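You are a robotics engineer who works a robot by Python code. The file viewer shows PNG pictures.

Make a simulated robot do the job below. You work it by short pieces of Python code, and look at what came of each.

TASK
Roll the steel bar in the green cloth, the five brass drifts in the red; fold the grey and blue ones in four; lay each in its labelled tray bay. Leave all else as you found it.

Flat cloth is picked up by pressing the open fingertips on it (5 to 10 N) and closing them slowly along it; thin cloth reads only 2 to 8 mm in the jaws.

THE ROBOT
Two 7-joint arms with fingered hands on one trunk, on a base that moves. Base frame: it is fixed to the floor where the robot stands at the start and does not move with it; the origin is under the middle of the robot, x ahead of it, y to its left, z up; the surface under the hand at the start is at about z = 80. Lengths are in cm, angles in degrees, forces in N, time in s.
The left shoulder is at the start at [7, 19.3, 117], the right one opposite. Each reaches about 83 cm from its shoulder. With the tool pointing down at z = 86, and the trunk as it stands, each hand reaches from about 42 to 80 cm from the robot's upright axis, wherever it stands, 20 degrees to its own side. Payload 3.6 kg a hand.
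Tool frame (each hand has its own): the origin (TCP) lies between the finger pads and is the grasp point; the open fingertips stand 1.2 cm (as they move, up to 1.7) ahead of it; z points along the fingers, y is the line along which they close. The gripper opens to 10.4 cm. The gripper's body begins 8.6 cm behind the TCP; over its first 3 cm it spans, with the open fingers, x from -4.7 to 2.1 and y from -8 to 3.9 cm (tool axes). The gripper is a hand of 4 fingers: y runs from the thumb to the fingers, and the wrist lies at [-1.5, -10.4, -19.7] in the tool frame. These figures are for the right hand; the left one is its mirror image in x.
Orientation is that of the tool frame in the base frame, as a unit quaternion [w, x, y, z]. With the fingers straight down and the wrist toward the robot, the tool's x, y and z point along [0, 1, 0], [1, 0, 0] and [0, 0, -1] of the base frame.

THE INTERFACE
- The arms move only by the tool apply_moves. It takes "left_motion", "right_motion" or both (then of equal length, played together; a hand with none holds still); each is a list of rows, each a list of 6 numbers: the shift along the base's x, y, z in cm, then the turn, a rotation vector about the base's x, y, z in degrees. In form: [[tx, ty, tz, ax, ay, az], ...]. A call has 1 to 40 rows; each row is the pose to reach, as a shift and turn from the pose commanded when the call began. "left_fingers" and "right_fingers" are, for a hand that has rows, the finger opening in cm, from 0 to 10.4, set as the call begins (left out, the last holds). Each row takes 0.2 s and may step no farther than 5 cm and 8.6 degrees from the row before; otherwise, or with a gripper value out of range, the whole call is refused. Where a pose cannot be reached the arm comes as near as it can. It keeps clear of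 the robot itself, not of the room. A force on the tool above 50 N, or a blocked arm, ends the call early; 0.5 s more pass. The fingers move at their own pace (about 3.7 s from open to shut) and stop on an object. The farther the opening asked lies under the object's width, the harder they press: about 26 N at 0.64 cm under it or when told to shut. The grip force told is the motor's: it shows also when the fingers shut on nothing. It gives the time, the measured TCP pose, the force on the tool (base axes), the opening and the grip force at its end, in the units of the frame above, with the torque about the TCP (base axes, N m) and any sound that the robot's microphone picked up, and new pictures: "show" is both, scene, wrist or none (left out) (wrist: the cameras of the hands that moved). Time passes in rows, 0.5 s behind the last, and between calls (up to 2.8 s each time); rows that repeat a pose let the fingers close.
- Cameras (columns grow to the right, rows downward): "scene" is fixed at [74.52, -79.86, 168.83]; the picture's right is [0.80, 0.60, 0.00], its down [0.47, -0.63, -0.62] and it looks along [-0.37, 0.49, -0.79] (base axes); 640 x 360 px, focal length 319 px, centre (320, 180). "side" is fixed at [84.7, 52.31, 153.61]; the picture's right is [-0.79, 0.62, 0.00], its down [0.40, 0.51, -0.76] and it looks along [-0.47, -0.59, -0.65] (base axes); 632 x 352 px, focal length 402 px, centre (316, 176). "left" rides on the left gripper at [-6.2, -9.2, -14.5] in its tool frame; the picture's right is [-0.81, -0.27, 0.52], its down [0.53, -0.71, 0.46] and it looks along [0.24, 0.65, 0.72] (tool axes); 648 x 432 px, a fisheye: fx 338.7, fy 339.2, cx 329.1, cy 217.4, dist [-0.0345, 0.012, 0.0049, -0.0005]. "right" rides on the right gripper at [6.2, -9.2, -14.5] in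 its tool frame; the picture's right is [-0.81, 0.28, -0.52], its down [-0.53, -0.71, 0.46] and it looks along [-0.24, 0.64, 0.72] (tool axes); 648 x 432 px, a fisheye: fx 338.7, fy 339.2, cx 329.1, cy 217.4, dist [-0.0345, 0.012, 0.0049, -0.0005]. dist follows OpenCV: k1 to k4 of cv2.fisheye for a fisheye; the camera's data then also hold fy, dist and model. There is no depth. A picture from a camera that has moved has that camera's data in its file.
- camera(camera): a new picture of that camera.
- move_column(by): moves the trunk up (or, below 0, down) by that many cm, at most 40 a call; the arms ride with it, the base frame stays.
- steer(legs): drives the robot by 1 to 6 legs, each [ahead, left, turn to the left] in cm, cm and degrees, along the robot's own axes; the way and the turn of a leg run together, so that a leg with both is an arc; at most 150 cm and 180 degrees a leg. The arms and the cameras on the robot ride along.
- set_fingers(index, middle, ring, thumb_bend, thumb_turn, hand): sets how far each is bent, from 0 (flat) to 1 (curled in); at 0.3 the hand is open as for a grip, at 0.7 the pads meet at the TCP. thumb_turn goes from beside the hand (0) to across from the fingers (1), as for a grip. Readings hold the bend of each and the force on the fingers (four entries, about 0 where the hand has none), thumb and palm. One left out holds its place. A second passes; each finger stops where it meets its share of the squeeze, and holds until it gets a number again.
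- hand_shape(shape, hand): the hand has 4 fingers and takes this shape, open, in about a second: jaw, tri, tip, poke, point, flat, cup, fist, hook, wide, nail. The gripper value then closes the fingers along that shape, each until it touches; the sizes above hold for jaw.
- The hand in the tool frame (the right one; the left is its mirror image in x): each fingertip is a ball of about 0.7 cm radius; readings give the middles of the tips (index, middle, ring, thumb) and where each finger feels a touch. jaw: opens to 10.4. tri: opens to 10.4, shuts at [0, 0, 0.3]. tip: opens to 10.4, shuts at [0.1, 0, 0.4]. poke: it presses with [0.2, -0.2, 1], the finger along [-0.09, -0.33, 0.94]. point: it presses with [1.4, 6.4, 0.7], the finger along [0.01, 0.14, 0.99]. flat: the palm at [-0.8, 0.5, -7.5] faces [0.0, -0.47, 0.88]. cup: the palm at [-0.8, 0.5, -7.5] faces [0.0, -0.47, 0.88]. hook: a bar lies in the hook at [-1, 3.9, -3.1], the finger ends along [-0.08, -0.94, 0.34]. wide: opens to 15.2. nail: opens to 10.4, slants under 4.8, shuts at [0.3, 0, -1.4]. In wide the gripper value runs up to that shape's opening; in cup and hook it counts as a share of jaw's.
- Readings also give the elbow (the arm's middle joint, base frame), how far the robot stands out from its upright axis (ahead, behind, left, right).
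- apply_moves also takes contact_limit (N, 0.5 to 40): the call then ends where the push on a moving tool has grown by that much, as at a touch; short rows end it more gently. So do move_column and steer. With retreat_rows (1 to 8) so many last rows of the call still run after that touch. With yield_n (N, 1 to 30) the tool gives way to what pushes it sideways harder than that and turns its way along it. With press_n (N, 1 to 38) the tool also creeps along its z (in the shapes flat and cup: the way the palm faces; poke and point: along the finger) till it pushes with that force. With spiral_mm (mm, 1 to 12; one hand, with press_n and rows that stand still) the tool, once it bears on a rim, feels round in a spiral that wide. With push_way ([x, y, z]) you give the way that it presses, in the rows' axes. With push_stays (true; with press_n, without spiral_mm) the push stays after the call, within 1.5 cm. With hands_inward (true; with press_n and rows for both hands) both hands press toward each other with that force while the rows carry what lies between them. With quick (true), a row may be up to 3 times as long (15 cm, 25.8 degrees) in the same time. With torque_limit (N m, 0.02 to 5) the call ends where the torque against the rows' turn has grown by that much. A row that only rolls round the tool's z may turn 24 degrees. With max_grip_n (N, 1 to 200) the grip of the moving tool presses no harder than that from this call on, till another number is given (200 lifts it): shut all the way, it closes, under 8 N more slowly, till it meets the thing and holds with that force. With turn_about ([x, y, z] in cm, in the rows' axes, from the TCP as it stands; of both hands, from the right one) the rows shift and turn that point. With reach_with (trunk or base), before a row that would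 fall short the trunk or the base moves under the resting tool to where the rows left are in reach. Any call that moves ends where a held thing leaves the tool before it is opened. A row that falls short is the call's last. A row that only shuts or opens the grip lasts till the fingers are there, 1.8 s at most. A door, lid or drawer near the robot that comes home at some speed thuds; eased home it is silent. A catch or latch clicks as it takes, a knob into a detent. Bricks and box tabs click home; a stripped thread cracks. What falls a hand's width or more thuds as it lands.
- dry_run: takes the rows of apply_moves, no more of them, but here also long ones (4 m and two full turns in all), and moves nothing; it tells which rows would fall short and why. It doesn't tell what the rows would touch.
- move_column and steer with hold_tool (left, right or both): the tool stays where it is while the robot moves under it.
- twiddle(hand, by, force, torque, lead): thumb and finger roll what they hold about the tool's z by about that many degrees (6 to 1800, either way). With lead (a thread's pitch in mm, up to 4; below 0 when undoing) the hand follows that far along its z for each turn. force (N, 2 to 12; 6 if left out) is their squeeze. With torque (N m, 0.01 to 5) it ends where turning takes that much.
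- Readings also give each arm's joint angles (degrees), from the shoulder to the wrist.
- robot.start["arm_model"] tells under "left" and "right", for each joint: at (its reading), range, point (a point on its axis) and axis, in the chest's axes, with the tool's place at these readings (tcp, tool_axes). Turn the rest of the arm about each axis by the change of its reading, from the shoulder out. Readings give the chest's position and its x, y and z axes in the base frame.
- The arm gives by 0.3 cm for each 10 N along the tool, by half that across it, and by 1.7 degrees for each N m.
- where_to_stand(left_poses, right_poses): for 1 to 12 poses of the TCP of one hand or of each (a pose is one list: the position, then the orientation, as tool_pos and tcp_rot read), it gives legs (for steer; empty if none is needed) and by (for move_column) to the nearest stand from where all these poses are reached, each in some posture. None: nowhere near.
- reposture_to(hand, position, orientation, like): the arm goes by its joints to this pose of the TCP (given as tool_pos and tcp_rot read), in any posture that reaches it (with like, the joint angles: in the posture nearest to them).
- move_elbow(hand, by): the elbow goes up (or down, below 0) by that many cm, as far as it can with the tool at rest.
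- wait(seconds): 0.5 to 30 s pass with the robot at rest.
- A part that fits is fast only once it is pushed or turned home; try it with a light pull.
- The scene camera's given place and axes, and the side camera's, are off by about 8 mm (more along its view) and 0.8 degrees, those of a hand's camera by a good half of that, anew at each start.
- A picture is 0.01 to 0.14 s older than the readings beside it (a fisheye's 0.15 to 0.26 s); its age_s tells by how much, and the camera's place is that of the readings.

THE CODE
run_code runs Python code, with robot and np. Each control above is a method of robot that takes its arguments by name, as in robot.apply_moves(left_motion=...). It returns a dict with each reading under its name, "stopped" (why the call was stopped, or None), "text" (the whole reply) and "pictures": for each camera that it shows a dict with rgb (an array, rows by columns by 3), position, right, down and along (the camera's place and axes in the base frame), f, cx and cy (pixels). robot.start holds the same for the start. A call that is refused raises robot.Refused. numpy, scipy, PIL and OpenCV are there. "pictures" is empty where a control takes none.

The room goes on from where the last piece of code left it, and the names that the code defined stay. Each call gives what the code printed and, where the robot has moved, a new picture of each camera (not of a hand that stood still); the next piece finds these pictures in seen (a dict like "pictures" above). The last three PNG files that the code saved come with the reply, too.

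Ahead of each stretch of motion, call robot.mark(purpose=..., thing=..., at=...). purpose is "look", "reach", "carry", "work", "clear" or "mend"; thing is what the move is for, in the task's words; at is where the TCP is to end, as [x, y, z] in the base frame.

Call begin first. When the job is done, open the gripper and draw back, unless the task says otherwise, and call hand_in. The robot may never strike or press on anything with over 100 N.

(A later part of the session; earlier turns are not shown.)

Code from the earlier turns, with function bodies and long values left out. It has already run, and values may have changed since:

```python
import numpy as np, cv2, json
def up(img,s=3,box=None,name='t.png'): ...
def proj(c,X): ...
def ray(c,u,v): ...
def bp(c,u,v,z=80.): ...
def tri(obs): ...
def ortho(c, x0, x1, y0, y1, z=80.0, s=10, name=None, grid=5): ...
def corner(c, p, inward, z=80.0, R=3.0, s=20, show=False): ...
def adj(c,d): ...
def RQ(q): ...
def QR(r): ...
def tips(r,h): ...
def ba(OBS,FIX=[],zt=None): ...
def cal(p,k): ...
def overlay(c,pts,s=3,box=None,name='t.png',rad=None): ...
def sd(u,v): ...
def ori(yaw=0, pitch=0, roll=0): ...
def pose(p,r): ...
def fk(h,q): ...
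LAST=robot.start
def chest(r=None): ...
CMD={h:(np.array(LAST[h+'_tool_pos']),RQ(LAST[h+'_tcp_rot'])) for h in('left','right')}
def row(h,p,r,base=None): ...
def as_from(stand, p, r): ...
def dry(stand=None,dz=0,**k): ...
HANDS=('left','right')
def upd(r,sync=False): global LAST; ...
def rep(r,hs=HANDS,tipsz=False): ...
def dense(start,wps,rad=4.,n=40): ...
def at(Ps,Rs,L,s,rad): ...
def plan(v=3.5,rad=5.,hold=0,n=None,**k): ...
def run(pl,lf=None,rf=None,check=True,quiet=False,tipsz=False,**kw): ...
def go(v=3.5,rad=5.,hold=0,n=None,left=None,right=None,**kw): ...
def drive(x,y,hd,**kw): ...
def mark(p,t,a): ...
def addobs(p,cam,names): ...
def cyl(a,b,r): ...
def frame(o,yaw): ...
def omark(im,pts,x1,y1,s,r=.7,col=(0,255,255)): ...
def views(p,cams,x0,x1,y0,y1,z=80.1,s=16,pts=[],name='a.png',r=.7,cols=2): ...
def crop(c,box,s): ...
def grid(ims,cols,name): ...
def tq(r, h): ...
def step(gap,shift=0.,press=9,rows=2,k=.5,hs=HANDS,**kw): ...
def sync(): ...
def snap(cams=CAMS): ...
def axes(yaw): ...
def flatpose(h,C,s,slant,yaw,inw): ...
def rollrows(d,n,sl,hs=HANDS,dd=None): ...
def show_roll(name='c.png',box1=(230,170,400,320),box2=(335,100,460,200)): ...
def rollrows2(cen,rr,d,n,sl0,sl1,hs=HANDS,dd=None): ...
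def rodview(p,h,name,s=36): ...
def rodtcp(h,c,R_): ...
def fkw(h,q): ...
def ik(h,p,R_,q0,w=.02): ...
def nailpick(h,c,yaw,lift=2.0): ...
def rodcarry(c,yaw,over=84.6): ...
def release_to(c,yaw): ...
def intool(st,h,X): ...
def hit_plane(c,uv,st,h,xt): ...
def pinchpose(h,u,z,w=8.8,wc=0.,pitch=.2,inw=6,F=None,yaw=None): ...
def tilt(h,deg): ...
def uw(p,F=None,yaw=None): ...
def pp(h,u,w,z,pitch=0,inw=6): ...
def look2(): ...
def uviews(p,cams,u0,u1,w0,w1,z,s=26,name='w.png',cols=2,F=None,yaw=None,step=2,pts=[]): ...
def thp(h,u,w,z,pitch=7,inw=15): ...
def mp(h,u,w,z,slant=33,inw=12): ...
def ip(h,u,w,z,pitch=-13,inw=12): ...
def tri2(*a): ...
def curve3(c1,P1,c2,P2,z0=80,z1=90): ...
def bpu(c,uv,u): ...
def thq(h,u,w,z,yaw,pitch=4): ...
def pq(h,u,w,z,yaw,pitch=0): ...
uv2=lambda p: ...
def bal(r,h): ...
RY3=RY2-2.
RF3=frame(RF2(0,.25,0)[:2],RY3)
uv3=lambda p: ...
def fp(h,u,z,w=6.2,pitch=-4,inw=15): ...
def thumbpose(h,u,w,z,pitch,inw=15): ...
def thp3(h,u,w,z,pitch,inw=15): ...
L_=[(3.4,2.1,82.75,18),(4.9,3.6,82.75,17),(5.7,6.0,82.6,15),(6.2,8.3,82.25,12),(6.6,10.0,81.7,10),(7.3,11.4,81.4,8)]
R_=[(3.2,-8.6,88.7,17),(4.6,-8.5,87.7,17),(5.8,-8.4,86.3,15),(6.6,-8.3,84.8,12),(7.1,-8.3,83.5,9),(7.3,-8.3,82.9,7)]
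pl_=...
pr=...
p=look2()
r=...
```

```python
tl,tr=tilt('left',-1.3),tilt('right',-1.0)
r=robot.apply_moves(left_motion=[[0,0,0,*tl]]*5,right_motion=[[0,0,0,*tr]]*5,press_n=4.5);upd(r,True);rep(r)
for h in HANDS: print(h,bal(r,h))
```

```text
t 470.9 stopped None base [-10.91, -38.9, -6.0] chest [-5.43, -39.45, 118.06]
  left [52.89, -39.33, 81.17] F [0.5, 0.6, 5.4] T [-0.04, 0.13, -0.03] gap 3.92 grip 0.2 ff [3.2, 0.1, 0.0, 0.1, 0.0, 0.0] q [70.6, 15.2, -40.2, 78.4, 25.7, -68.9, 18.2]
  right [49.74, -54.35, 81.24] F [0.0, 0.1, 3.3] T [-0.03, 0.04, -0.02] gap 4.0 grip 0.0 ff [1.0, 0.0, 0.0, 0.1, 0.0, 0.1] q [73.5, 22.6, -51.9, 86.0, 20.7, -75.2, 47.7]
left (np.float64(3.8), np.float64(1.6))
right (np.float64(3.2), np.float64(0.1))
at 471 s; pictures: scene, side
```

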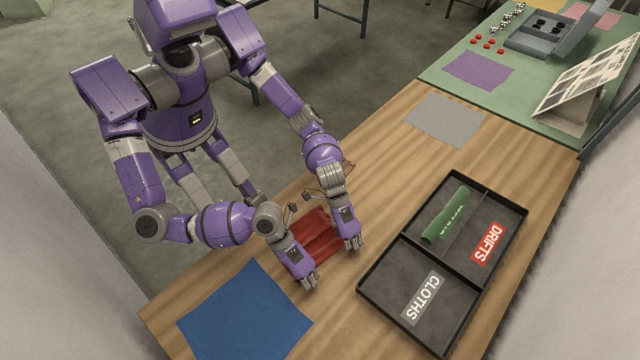

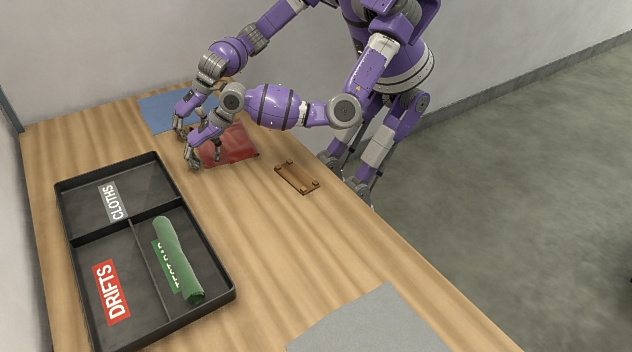

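```python
def shutrows(h,back,n=11,N=15,tl=0.):
    y=RQ(LAST[h+'_tcp_rot']).apply([0,1,0]);y[2]=0;t=tilt(h,tl)
    return [[*(-y*back*min(1,(i+1)/n)),*t] for i in range(N)]
r=robot.apply_moves(left_motion=shutrows('left',1.4,tl=-.2),right_motion=shutrows('right',1.5),left_fingers=0,right_fingers=0,press_n=4,max_grip_n=13);upd(r,True);rep(r,tipsz=True)
S={h:uv3(CMD[h][0]) for h in HANDS};print(S)
mark('work','red cloth',RF3(S['right'][0]-.6,S['right'][1],83.2))
r=go(**{h:[(RF3(S[h][0]-.7,S[h][1],83.2),CMD[h][1])] for h in HANDS},n=6,hold=1,max_grip_n=12)
p=look2();PH=p
```

```text
t 474.2 stopped None base [-10.91, -38.9, -6.0] chest [-5.42, -39.45, 118.06]
  left [51.58, -38.82, 81.26] F [0.8, -1.4, 4.0] T [-0.05, 0.11, -0.04] gap 0.0 grip 12.8 ff [0.0, 0.0, 0.1, 0.1, 0.0, 0.1] q [68.6, 16.8, -39.9, 82.9, 25.5, -70.5, 19.3]
    tips [[-0.54, 0.31, 0.36], [1.06, -0.03, 0.38], [2.73, -0.03, 0.13], [0.04, -0.96, 0.37]] world [[51.65, -39.44, 80.9], [51.98, -37.84, 80.88], [52.64, -36.31, 81.13], [50.72, -38.4, 80.89]]
  right [48.29, -54.12, 81.28] F [-0.3, 2.1, 5.6] T [0.0, 0.08, -0.03] gap 0.0 grip 13.0 ff [0.0, 0.1, 0.0, 0.0, 2.0, 0.0] q [71.7, 23.9, -51.8, 90.2, 19.9, -77.0, 49.1]
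    tips [[0.38, 0.4, 0.38], [-1.14, 0.24, 0.39], [-2.75, -0.15, 0.1], [-0.15, -0.89, 0.36]] world [[48.74, -53.8, 80.9], [48.38, -55.28, 80.89], [47.79, -56.83, 81.19], [47.39, -54.16, 80.92]]
{'left': array([11.48428534,  7.94485409, 81.26      ]), 'right': array([12.4026883, -7.6779061, 81.28     ])}
t 476.3 stopped None base [-10.91, -38.9, -6.0] chest [-5.36, -39.46, 118.05]
  left [50.92, -38.47, 82.92] F [0.6, -1.2, 0.2] T [-0.02, 0.12, -0.03] gap 0.0 grip 12.4 ff [0.1, 0.0, 0.0, 0.0, 0.0, 0.1] q [68.8, 17.9, -39.3, 86.8, 26.1, -74.1, 20.1]
  right [47.59, -54.0, 82.95] F [0.1, 1.5, -0.1] T [-0.03, -0.02, -0.03] gap 0.0 grip 12.0 ff [0.0, 0.0, 0.0, 0.0, 0.0, 0.1] q [72.1, 24.5, -51.1, 93.8, 20.5, -80.5, 49.4]
at 478 s; pictures: scene, right, left, side, c.png, d.png
```

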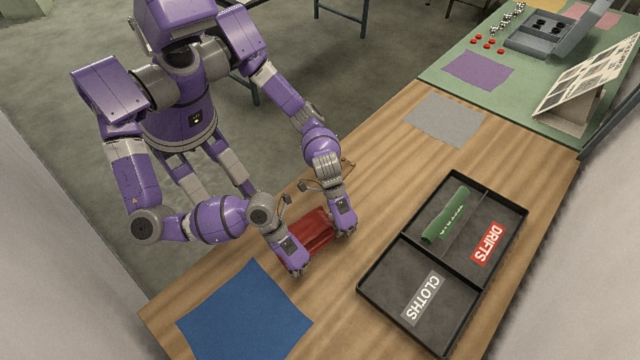

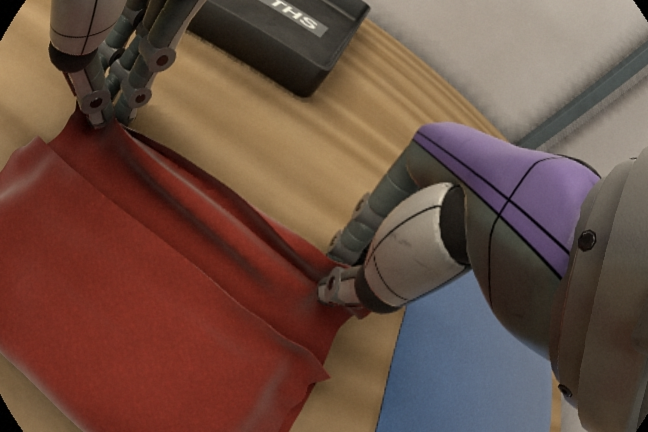

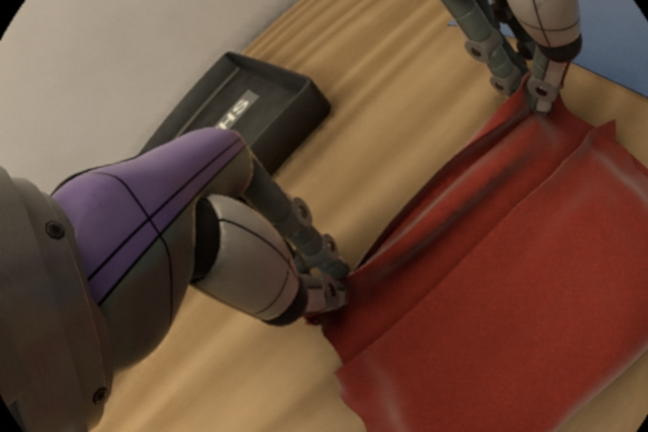

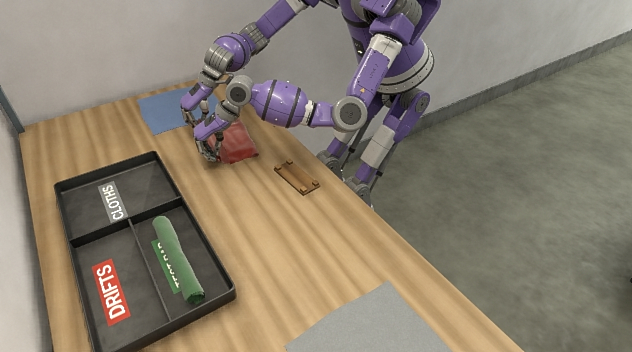

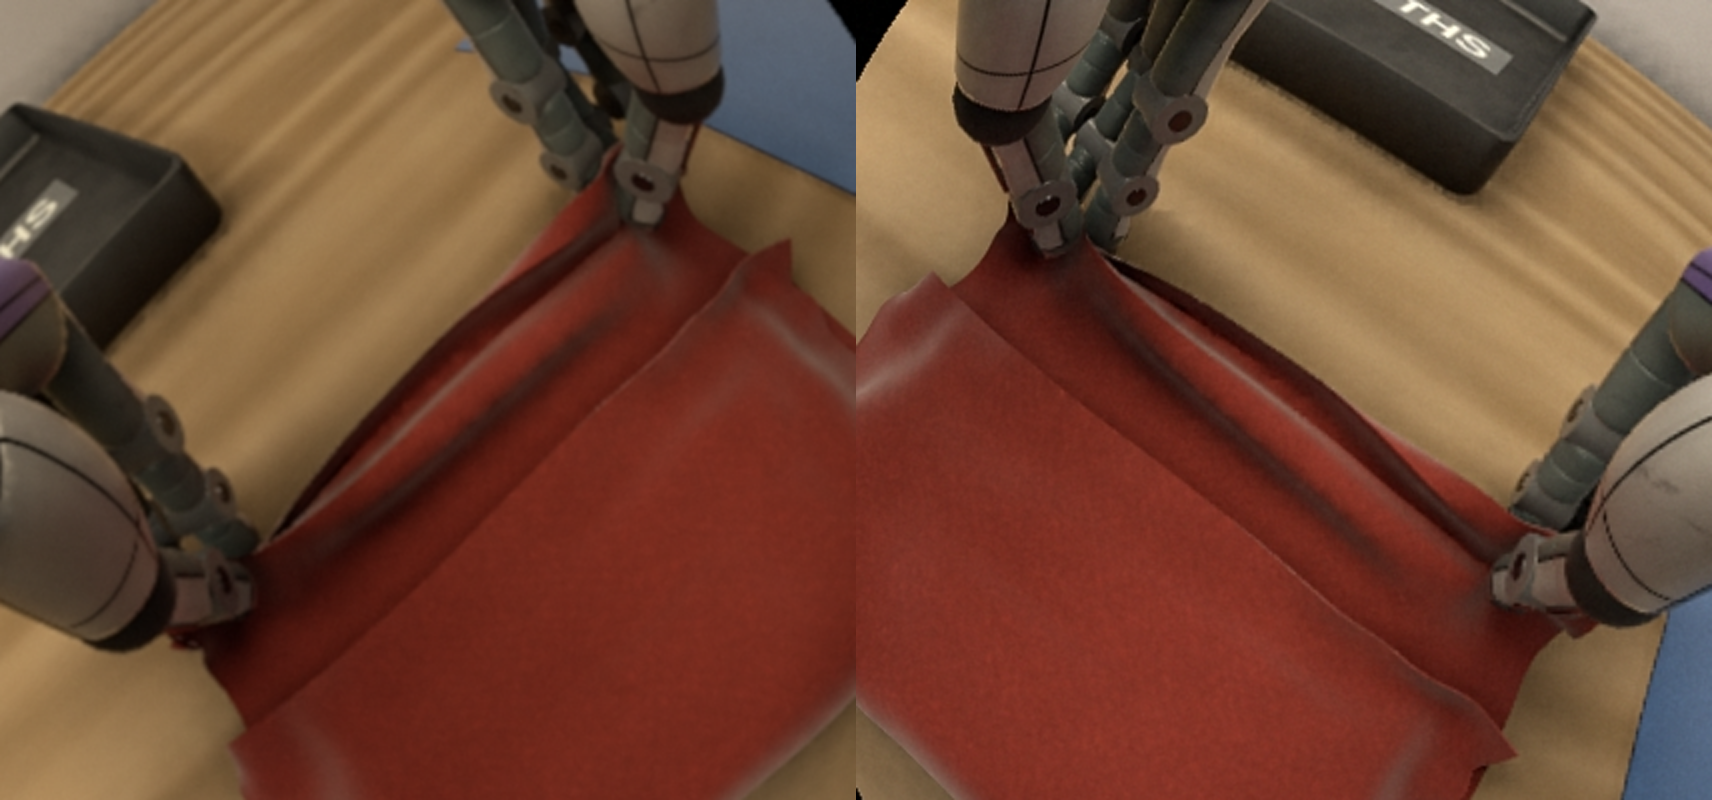

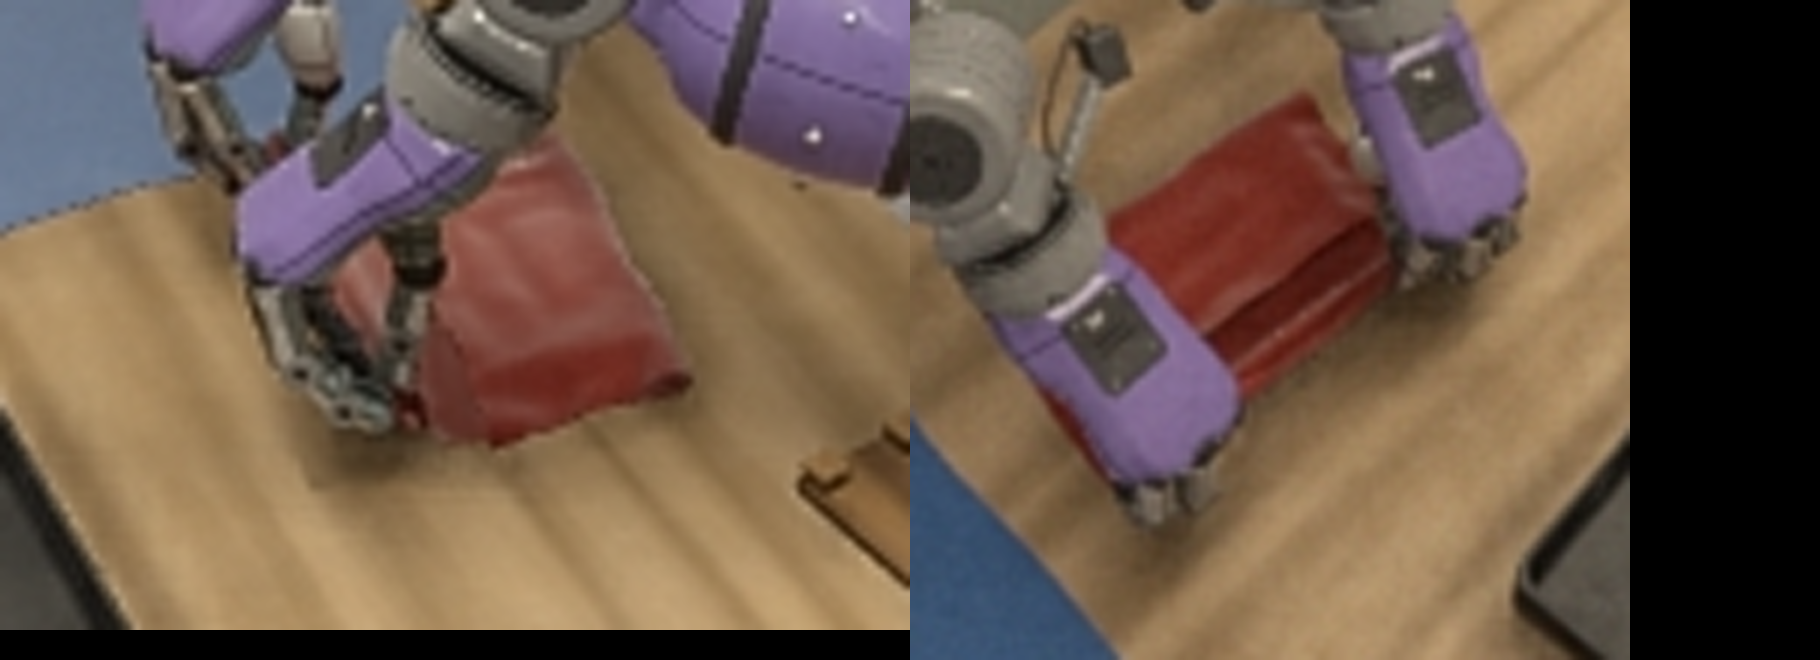

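```python
R0={h:CMD[h][1] for h in HANDS};wl={'left':7.75,'right':-7.5};LF={'left':5.9,'right':6.7}
def invol(h,a,L=None,c=(6.2,80.85),rr=.85):
    a=np.radians(a);L=L or LF[h];q=np.array(c)+rr*np.array([np.sin(a),-np.cos(a)])+(L-rr*a)*np.array([np.cos(a),np.sin(a)])
    return RF3(q[0]+.3,wl[h],q[1]+.35)
path={h:[(invol(h,a),R0[h]) for a in (50,68,86,104)] for h in HANDS}
mark('work','red cloth',path['right'][-1][0])
r=go(left=path['left'],right=path['right'],v=.7,rad=1,hold=2)
p=look2();PH=p
```

```text
t 482.5 stopped None base [-10.91, -38.9, -6.0] chest [-5.36, -39.46, 118.05]
  left [46.58, -37.5, 85.34] F [0.9, -0.1, 0.1] T [-0.01, 0.13, -0.05] gap 0.0 grip 12.5 ff [0.0, 0.1, 0.1, 0.0, 0.1, 0.0] q [64.8, 21.9, -38.1, 101.0, 26.0, -82.0, 24.2]
  right [42.23, -52.39, 86.11] F [0.0, 0.4, 0.1] T [-0.04, 0.01, -0.02] gap 0.0 grip 11.7 ff [0.0, 0.0, 0.0, 0.0, 0.0, 0.0] q [69.4, 27.0, -50.2, 109.3, 19.8, -91.9, 53.9]
at 485 s; pictures: scene, right, left, side, c.png, d.png
```

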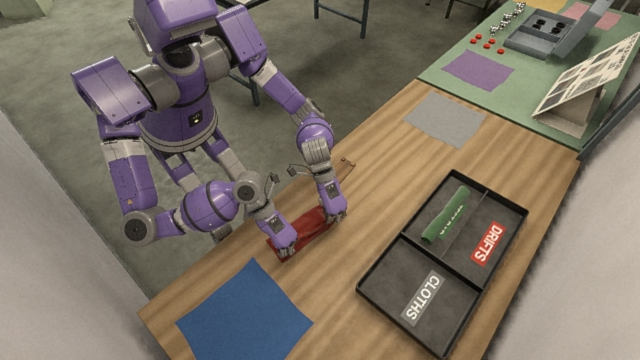

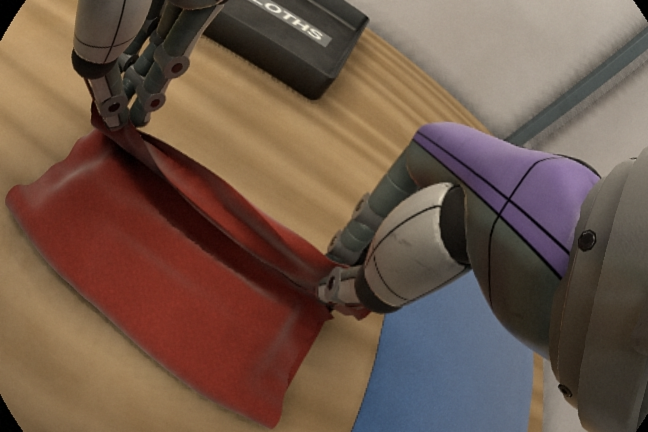

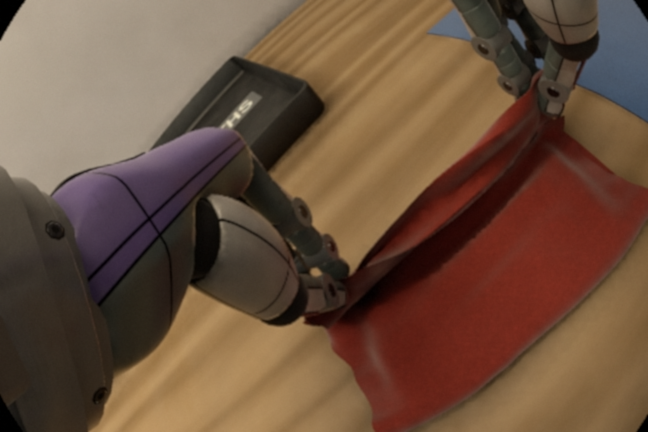

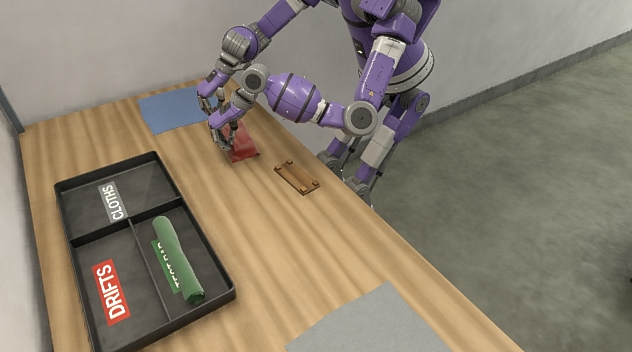

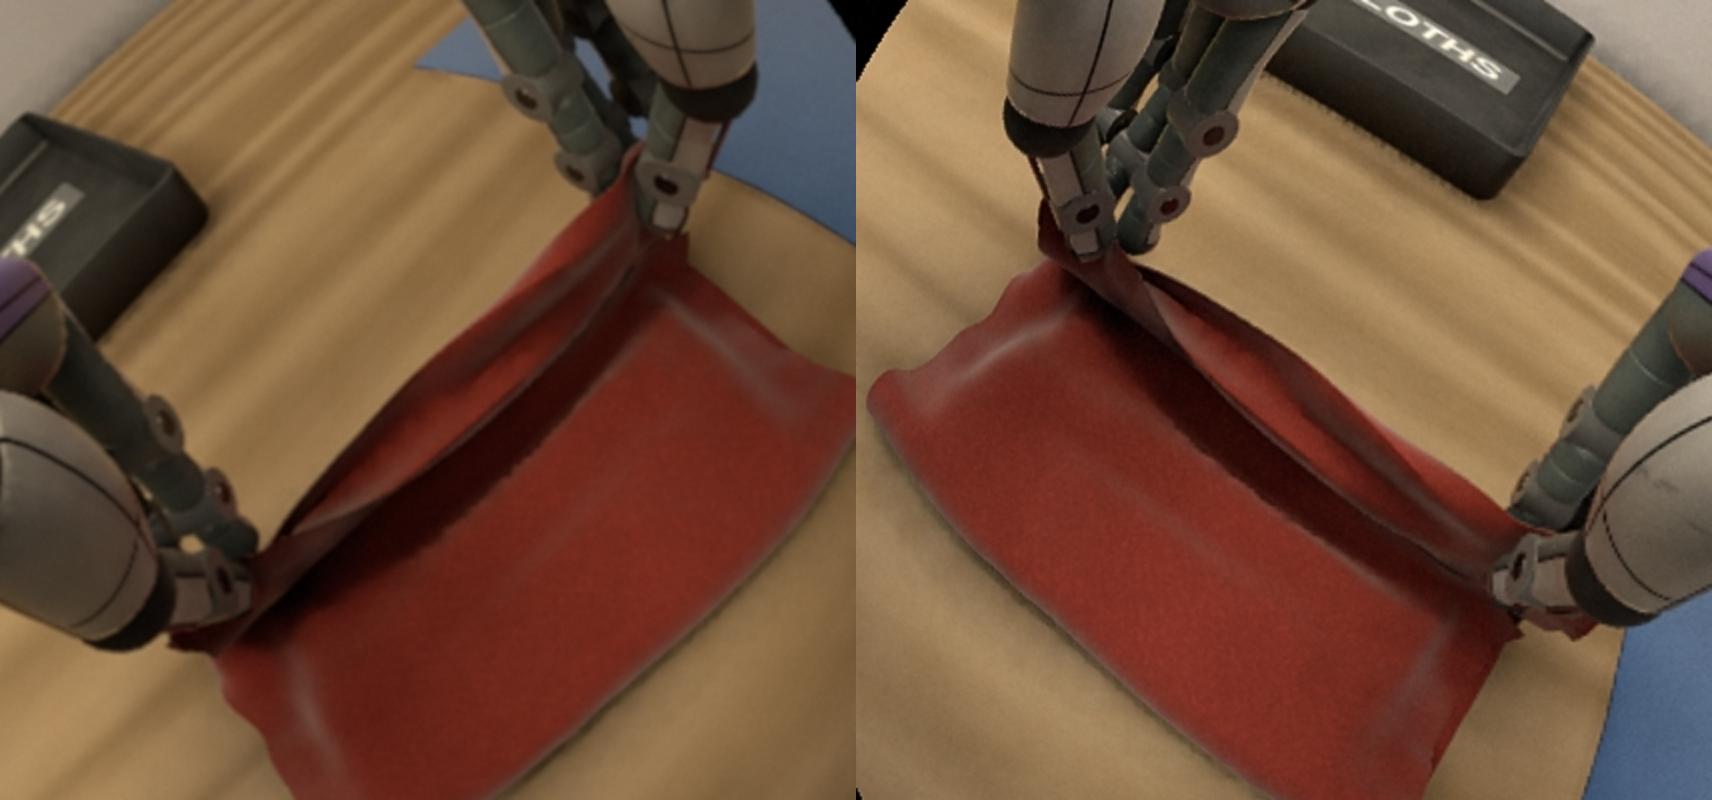

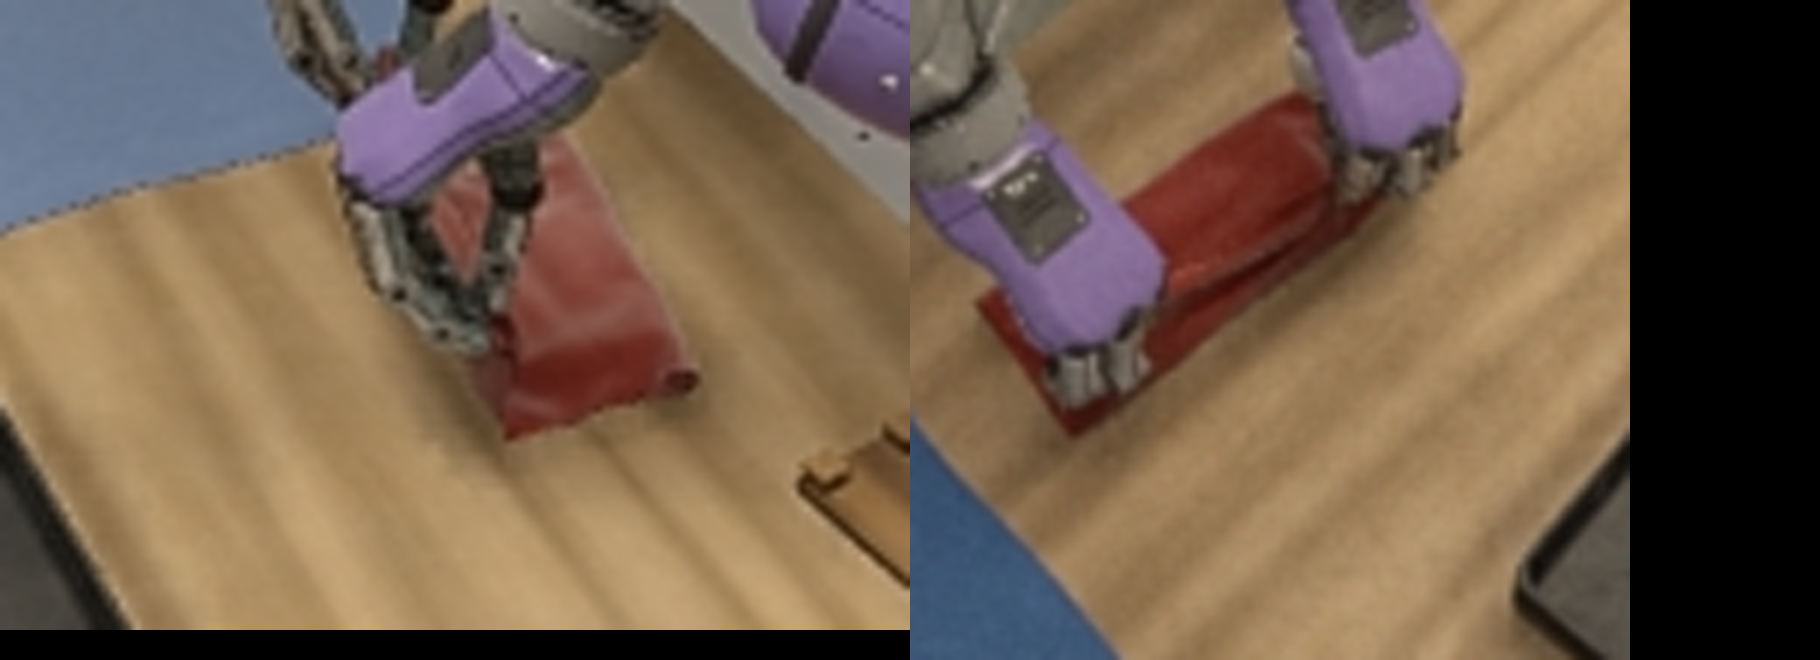

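```python
grid([crop(PH['left'],(290,50,600,340),4.5)],1,'c.png')
grid([crop(PH['right'],(70,80,380,340),4.5)],1,'d.png')
grid([crop(PH['side'],(210,112,265,167),17),crop(PH['scene'],(272,205,337,267),15)],2,'e.png')
```

```text
at 485 s; pictures: c.png, d.png, e.png
```

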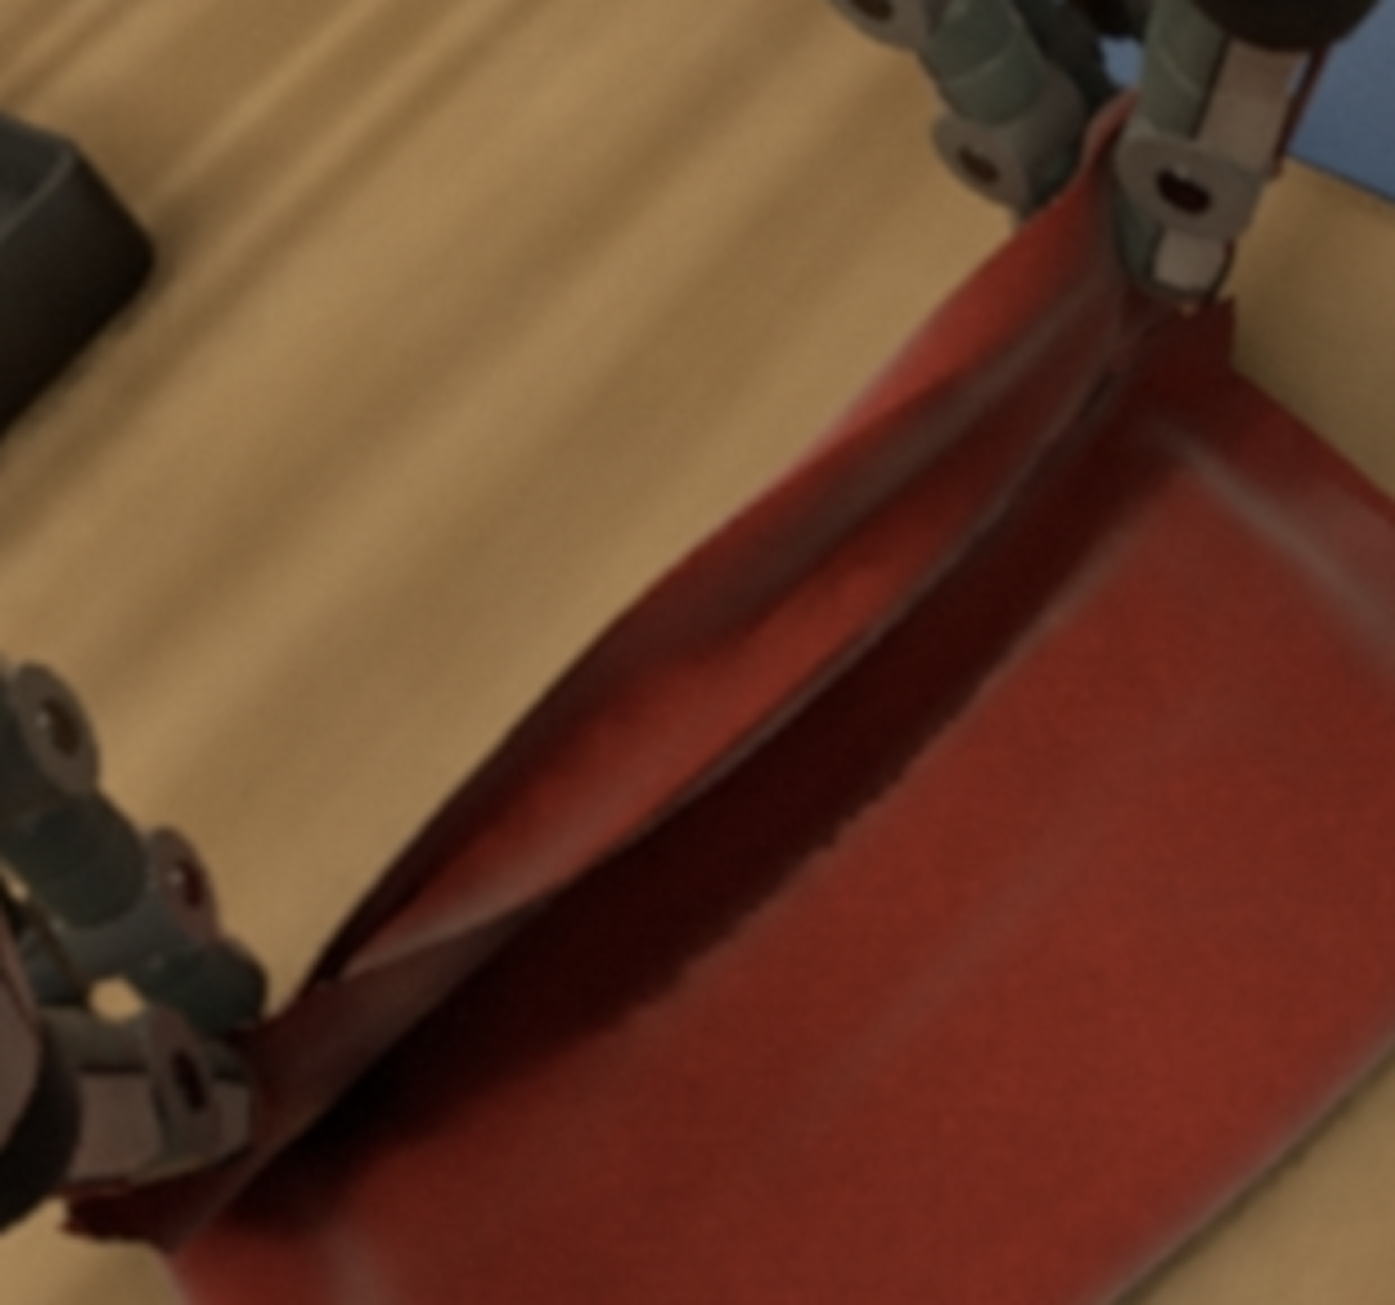

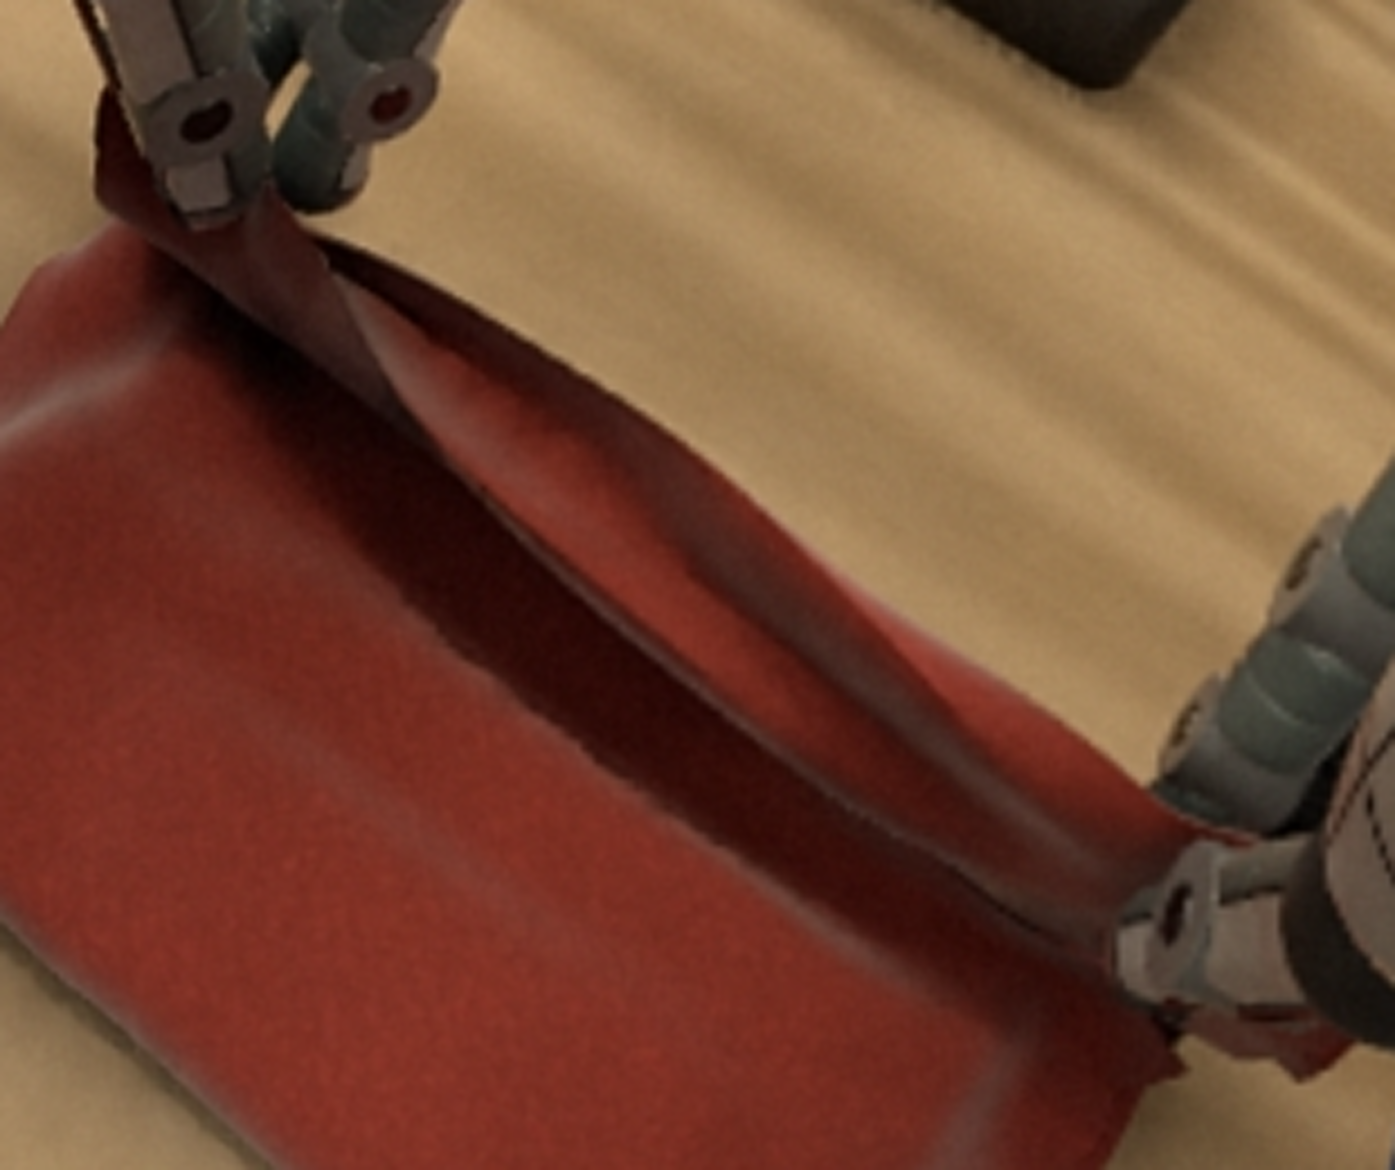

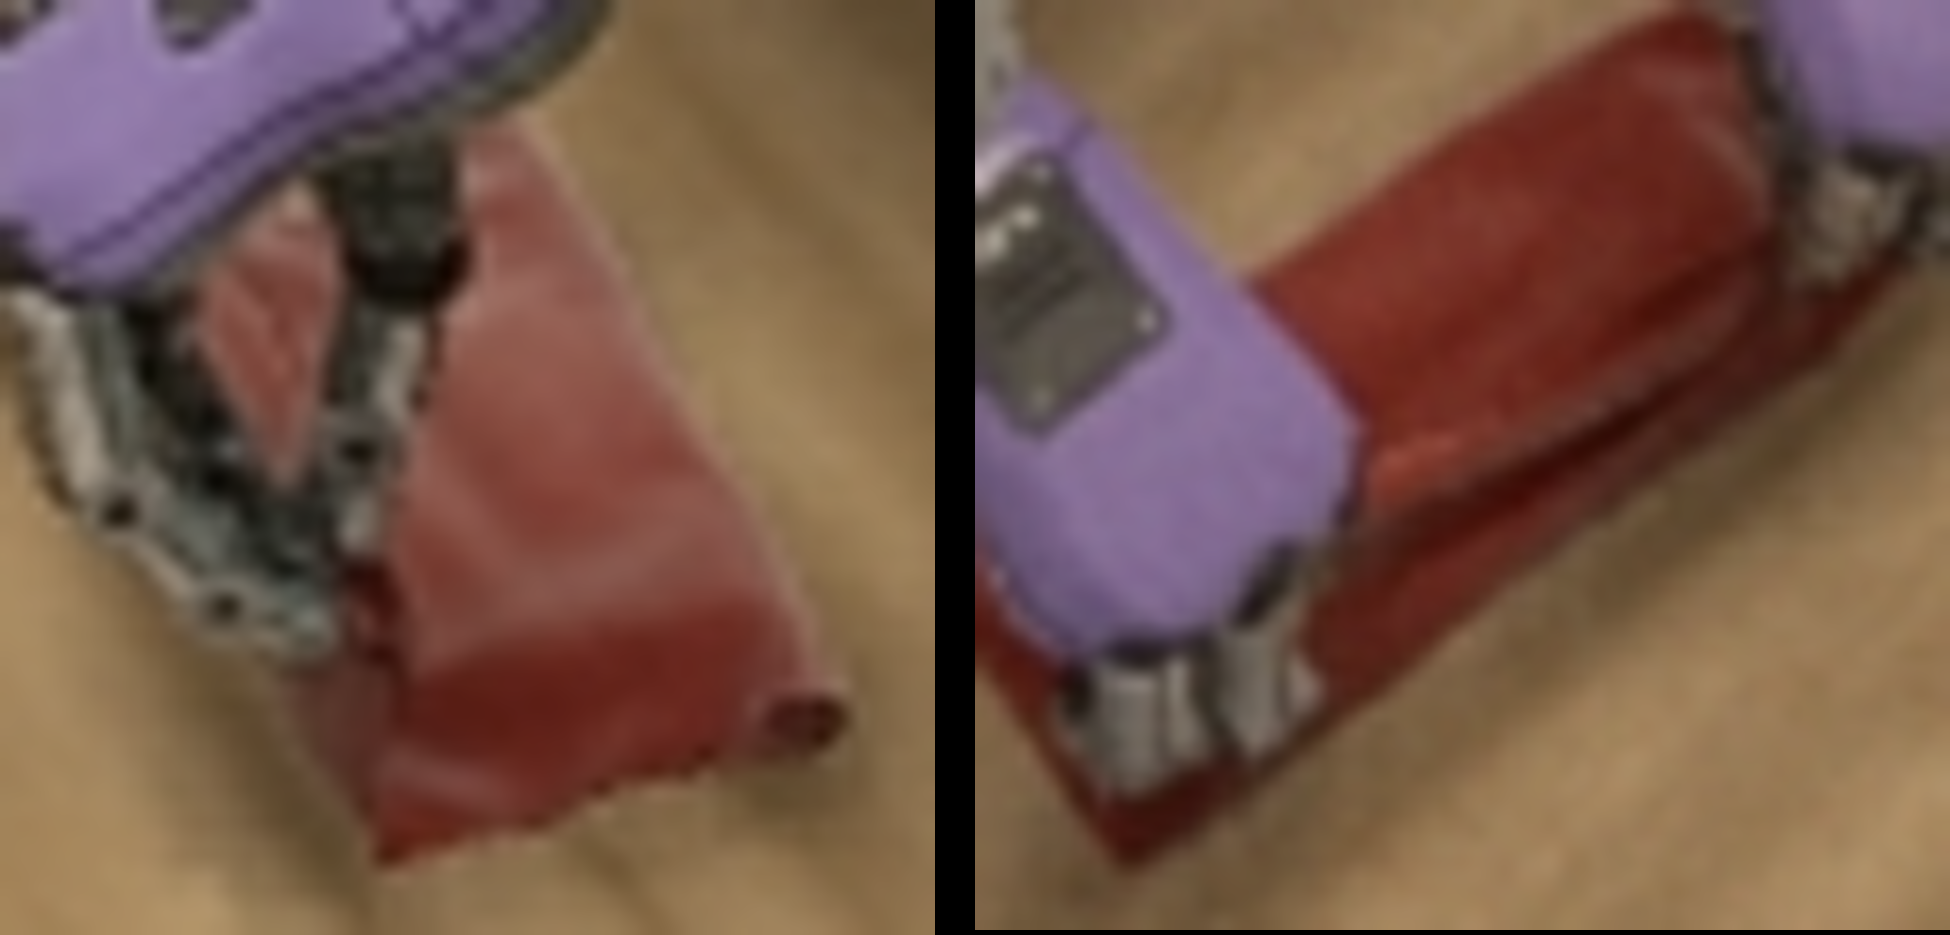

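```python
uviews(PH,['left','right','scene','side'],-4,11,-13,13,81.7,s=34,F=RF3,yaw=RY3,name='w.png',step=1)
cl,cr,cs,cc=[cal(PH,k) for k in('left','right','side','scene')]
print(uv3(cl['position']).round(1),uv3(cr['position']).round(1))
X,e=tri2((cl,(290+1230/4.5,50+300/4.5)),(cr,(70+1185/4.5,80+1075/4.5)));print('flap R corner',uv3(X).round(2),e)
X,e=tri2((cl,(290+1098/4.5,50+395/4.5)),(cr,(70+1010/4.5,80+915/4.5)));print('gap line',uv3(X).round(2),e)
```

```text
[-3.6  2.7 99.6] [ -3.9  -2.5 100.4]
flap R corner [ 5.95 -9.92 82.7 ] [np.float64(0.13), np.float64(0.13)]
gap line [ 5.33 -6.19 84.43] [np.float64(0.12), np.float64(0.12)]
at 485 s; pictures: w.png
```

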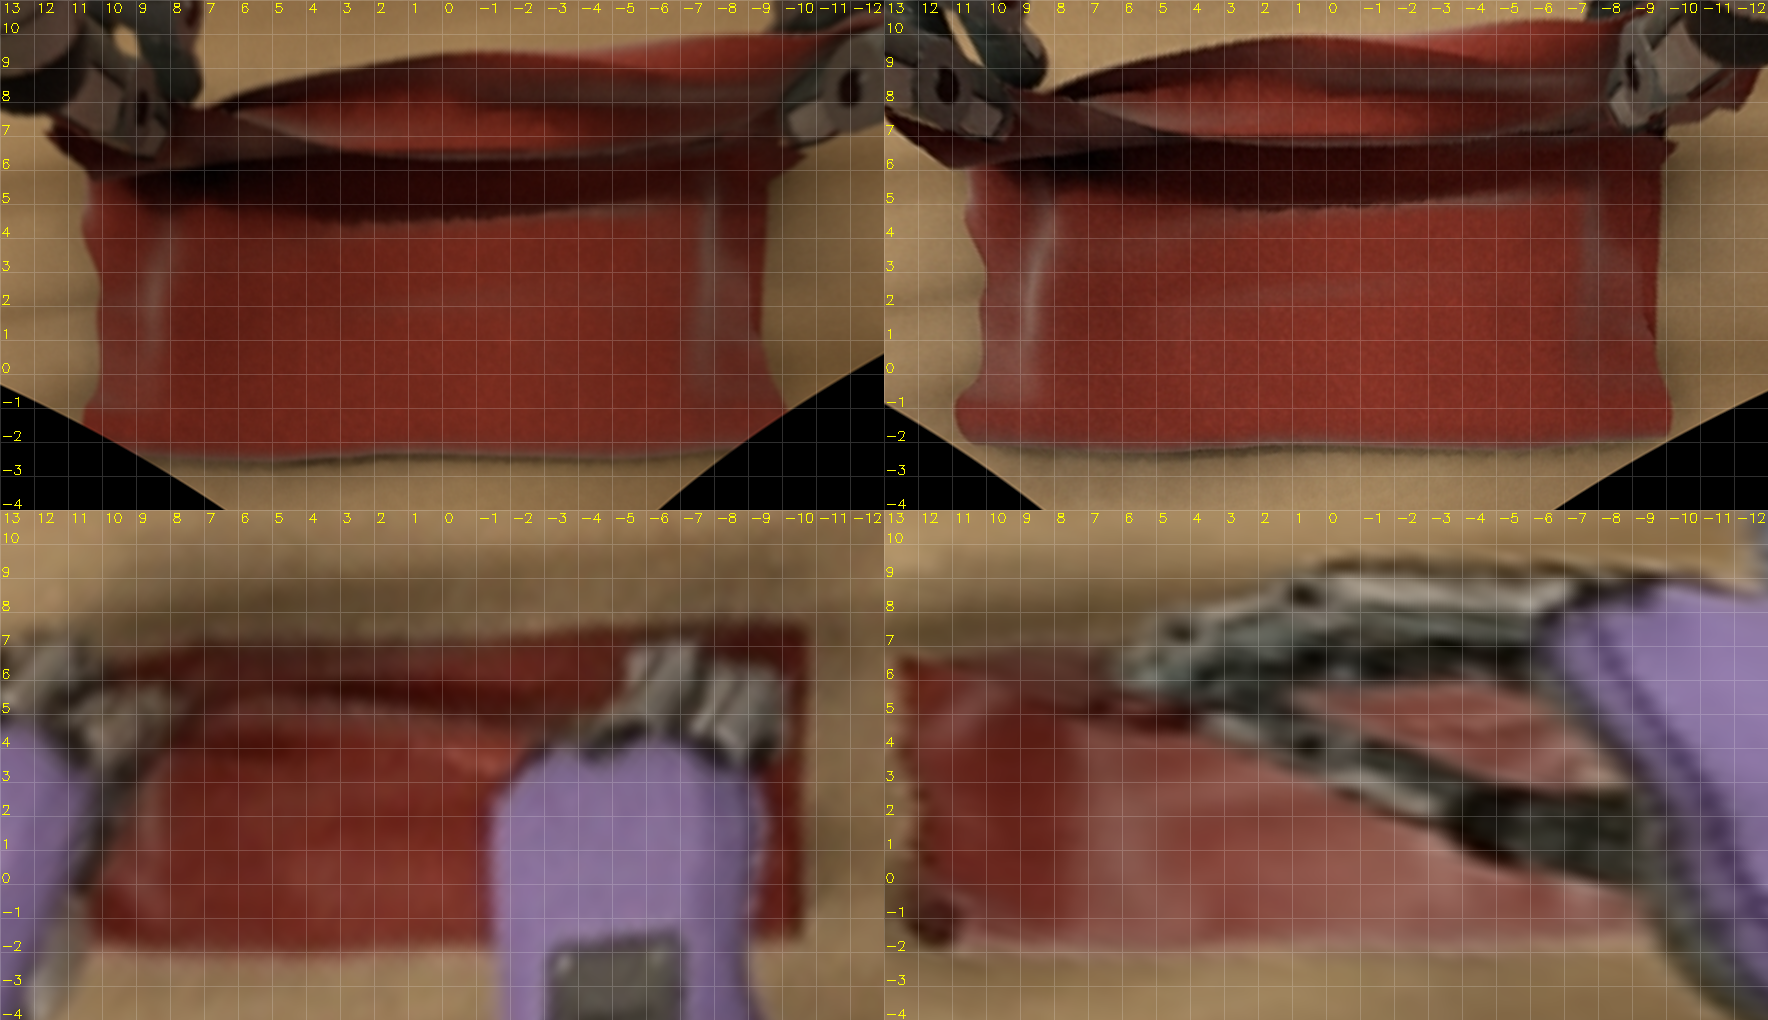

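```python
LF={'left':6.6,'right':7.4}
path={h:[(invol(h,a,LF[h]-d),R0[h]) for a,d in ((122,.3),(140,0),(155,0))] for h in HANDS}
for h in HANDS:
    q=invol(h,166);q[2]=83.15;path[h].append((q,R0[h]));print(uv3(q))
mark('work','red cloth',path['right'][-1][0])
r=go(left=path['left'],right=path['right'],v=.6,rad=1,hold=2)
p=look2();PH=p
uviews(PH,['left','right','scene','side'],-4,11,-13,13,82,s=34,F=RF3,yaw=RY3,name='w.png',step=1)
```

```text
[ 2.69118988  7.75       83.15      ]
[ 1.9149533 -7.5       83.15     ]
t 488.5 stopped None base [-10.91, -38.9, -6.0] chest [-5.36, -39.47, 118.03]
  left [43.11, -36.56, 82.98] F [1.5, -0.2, 2.1] T [-0.02, 0.08, -0.02] gap 0.0 grip 12.0 ff [0.0, 0.0, 0.1, 0.0, 0.0, 0.1] q [58.2, 25.0, -38.3, 108.0, 23.7, -81.2, 26.5]
  right [38.19, -51.23, 82.89] F [0.2, 0.1, 0.2] T [-0.02, -0.01, -0.01] gap 0.0 grip 11.4 ff [0.1, 0.0, 0.0, 0.0, 0.0, 0.1] q [63.6, 28.9, -53.8, 115.4, 14.9, -91.8, 58.8]
at 490 s; pictures: scene, right, left, side, c.png, d.png, w.png
```

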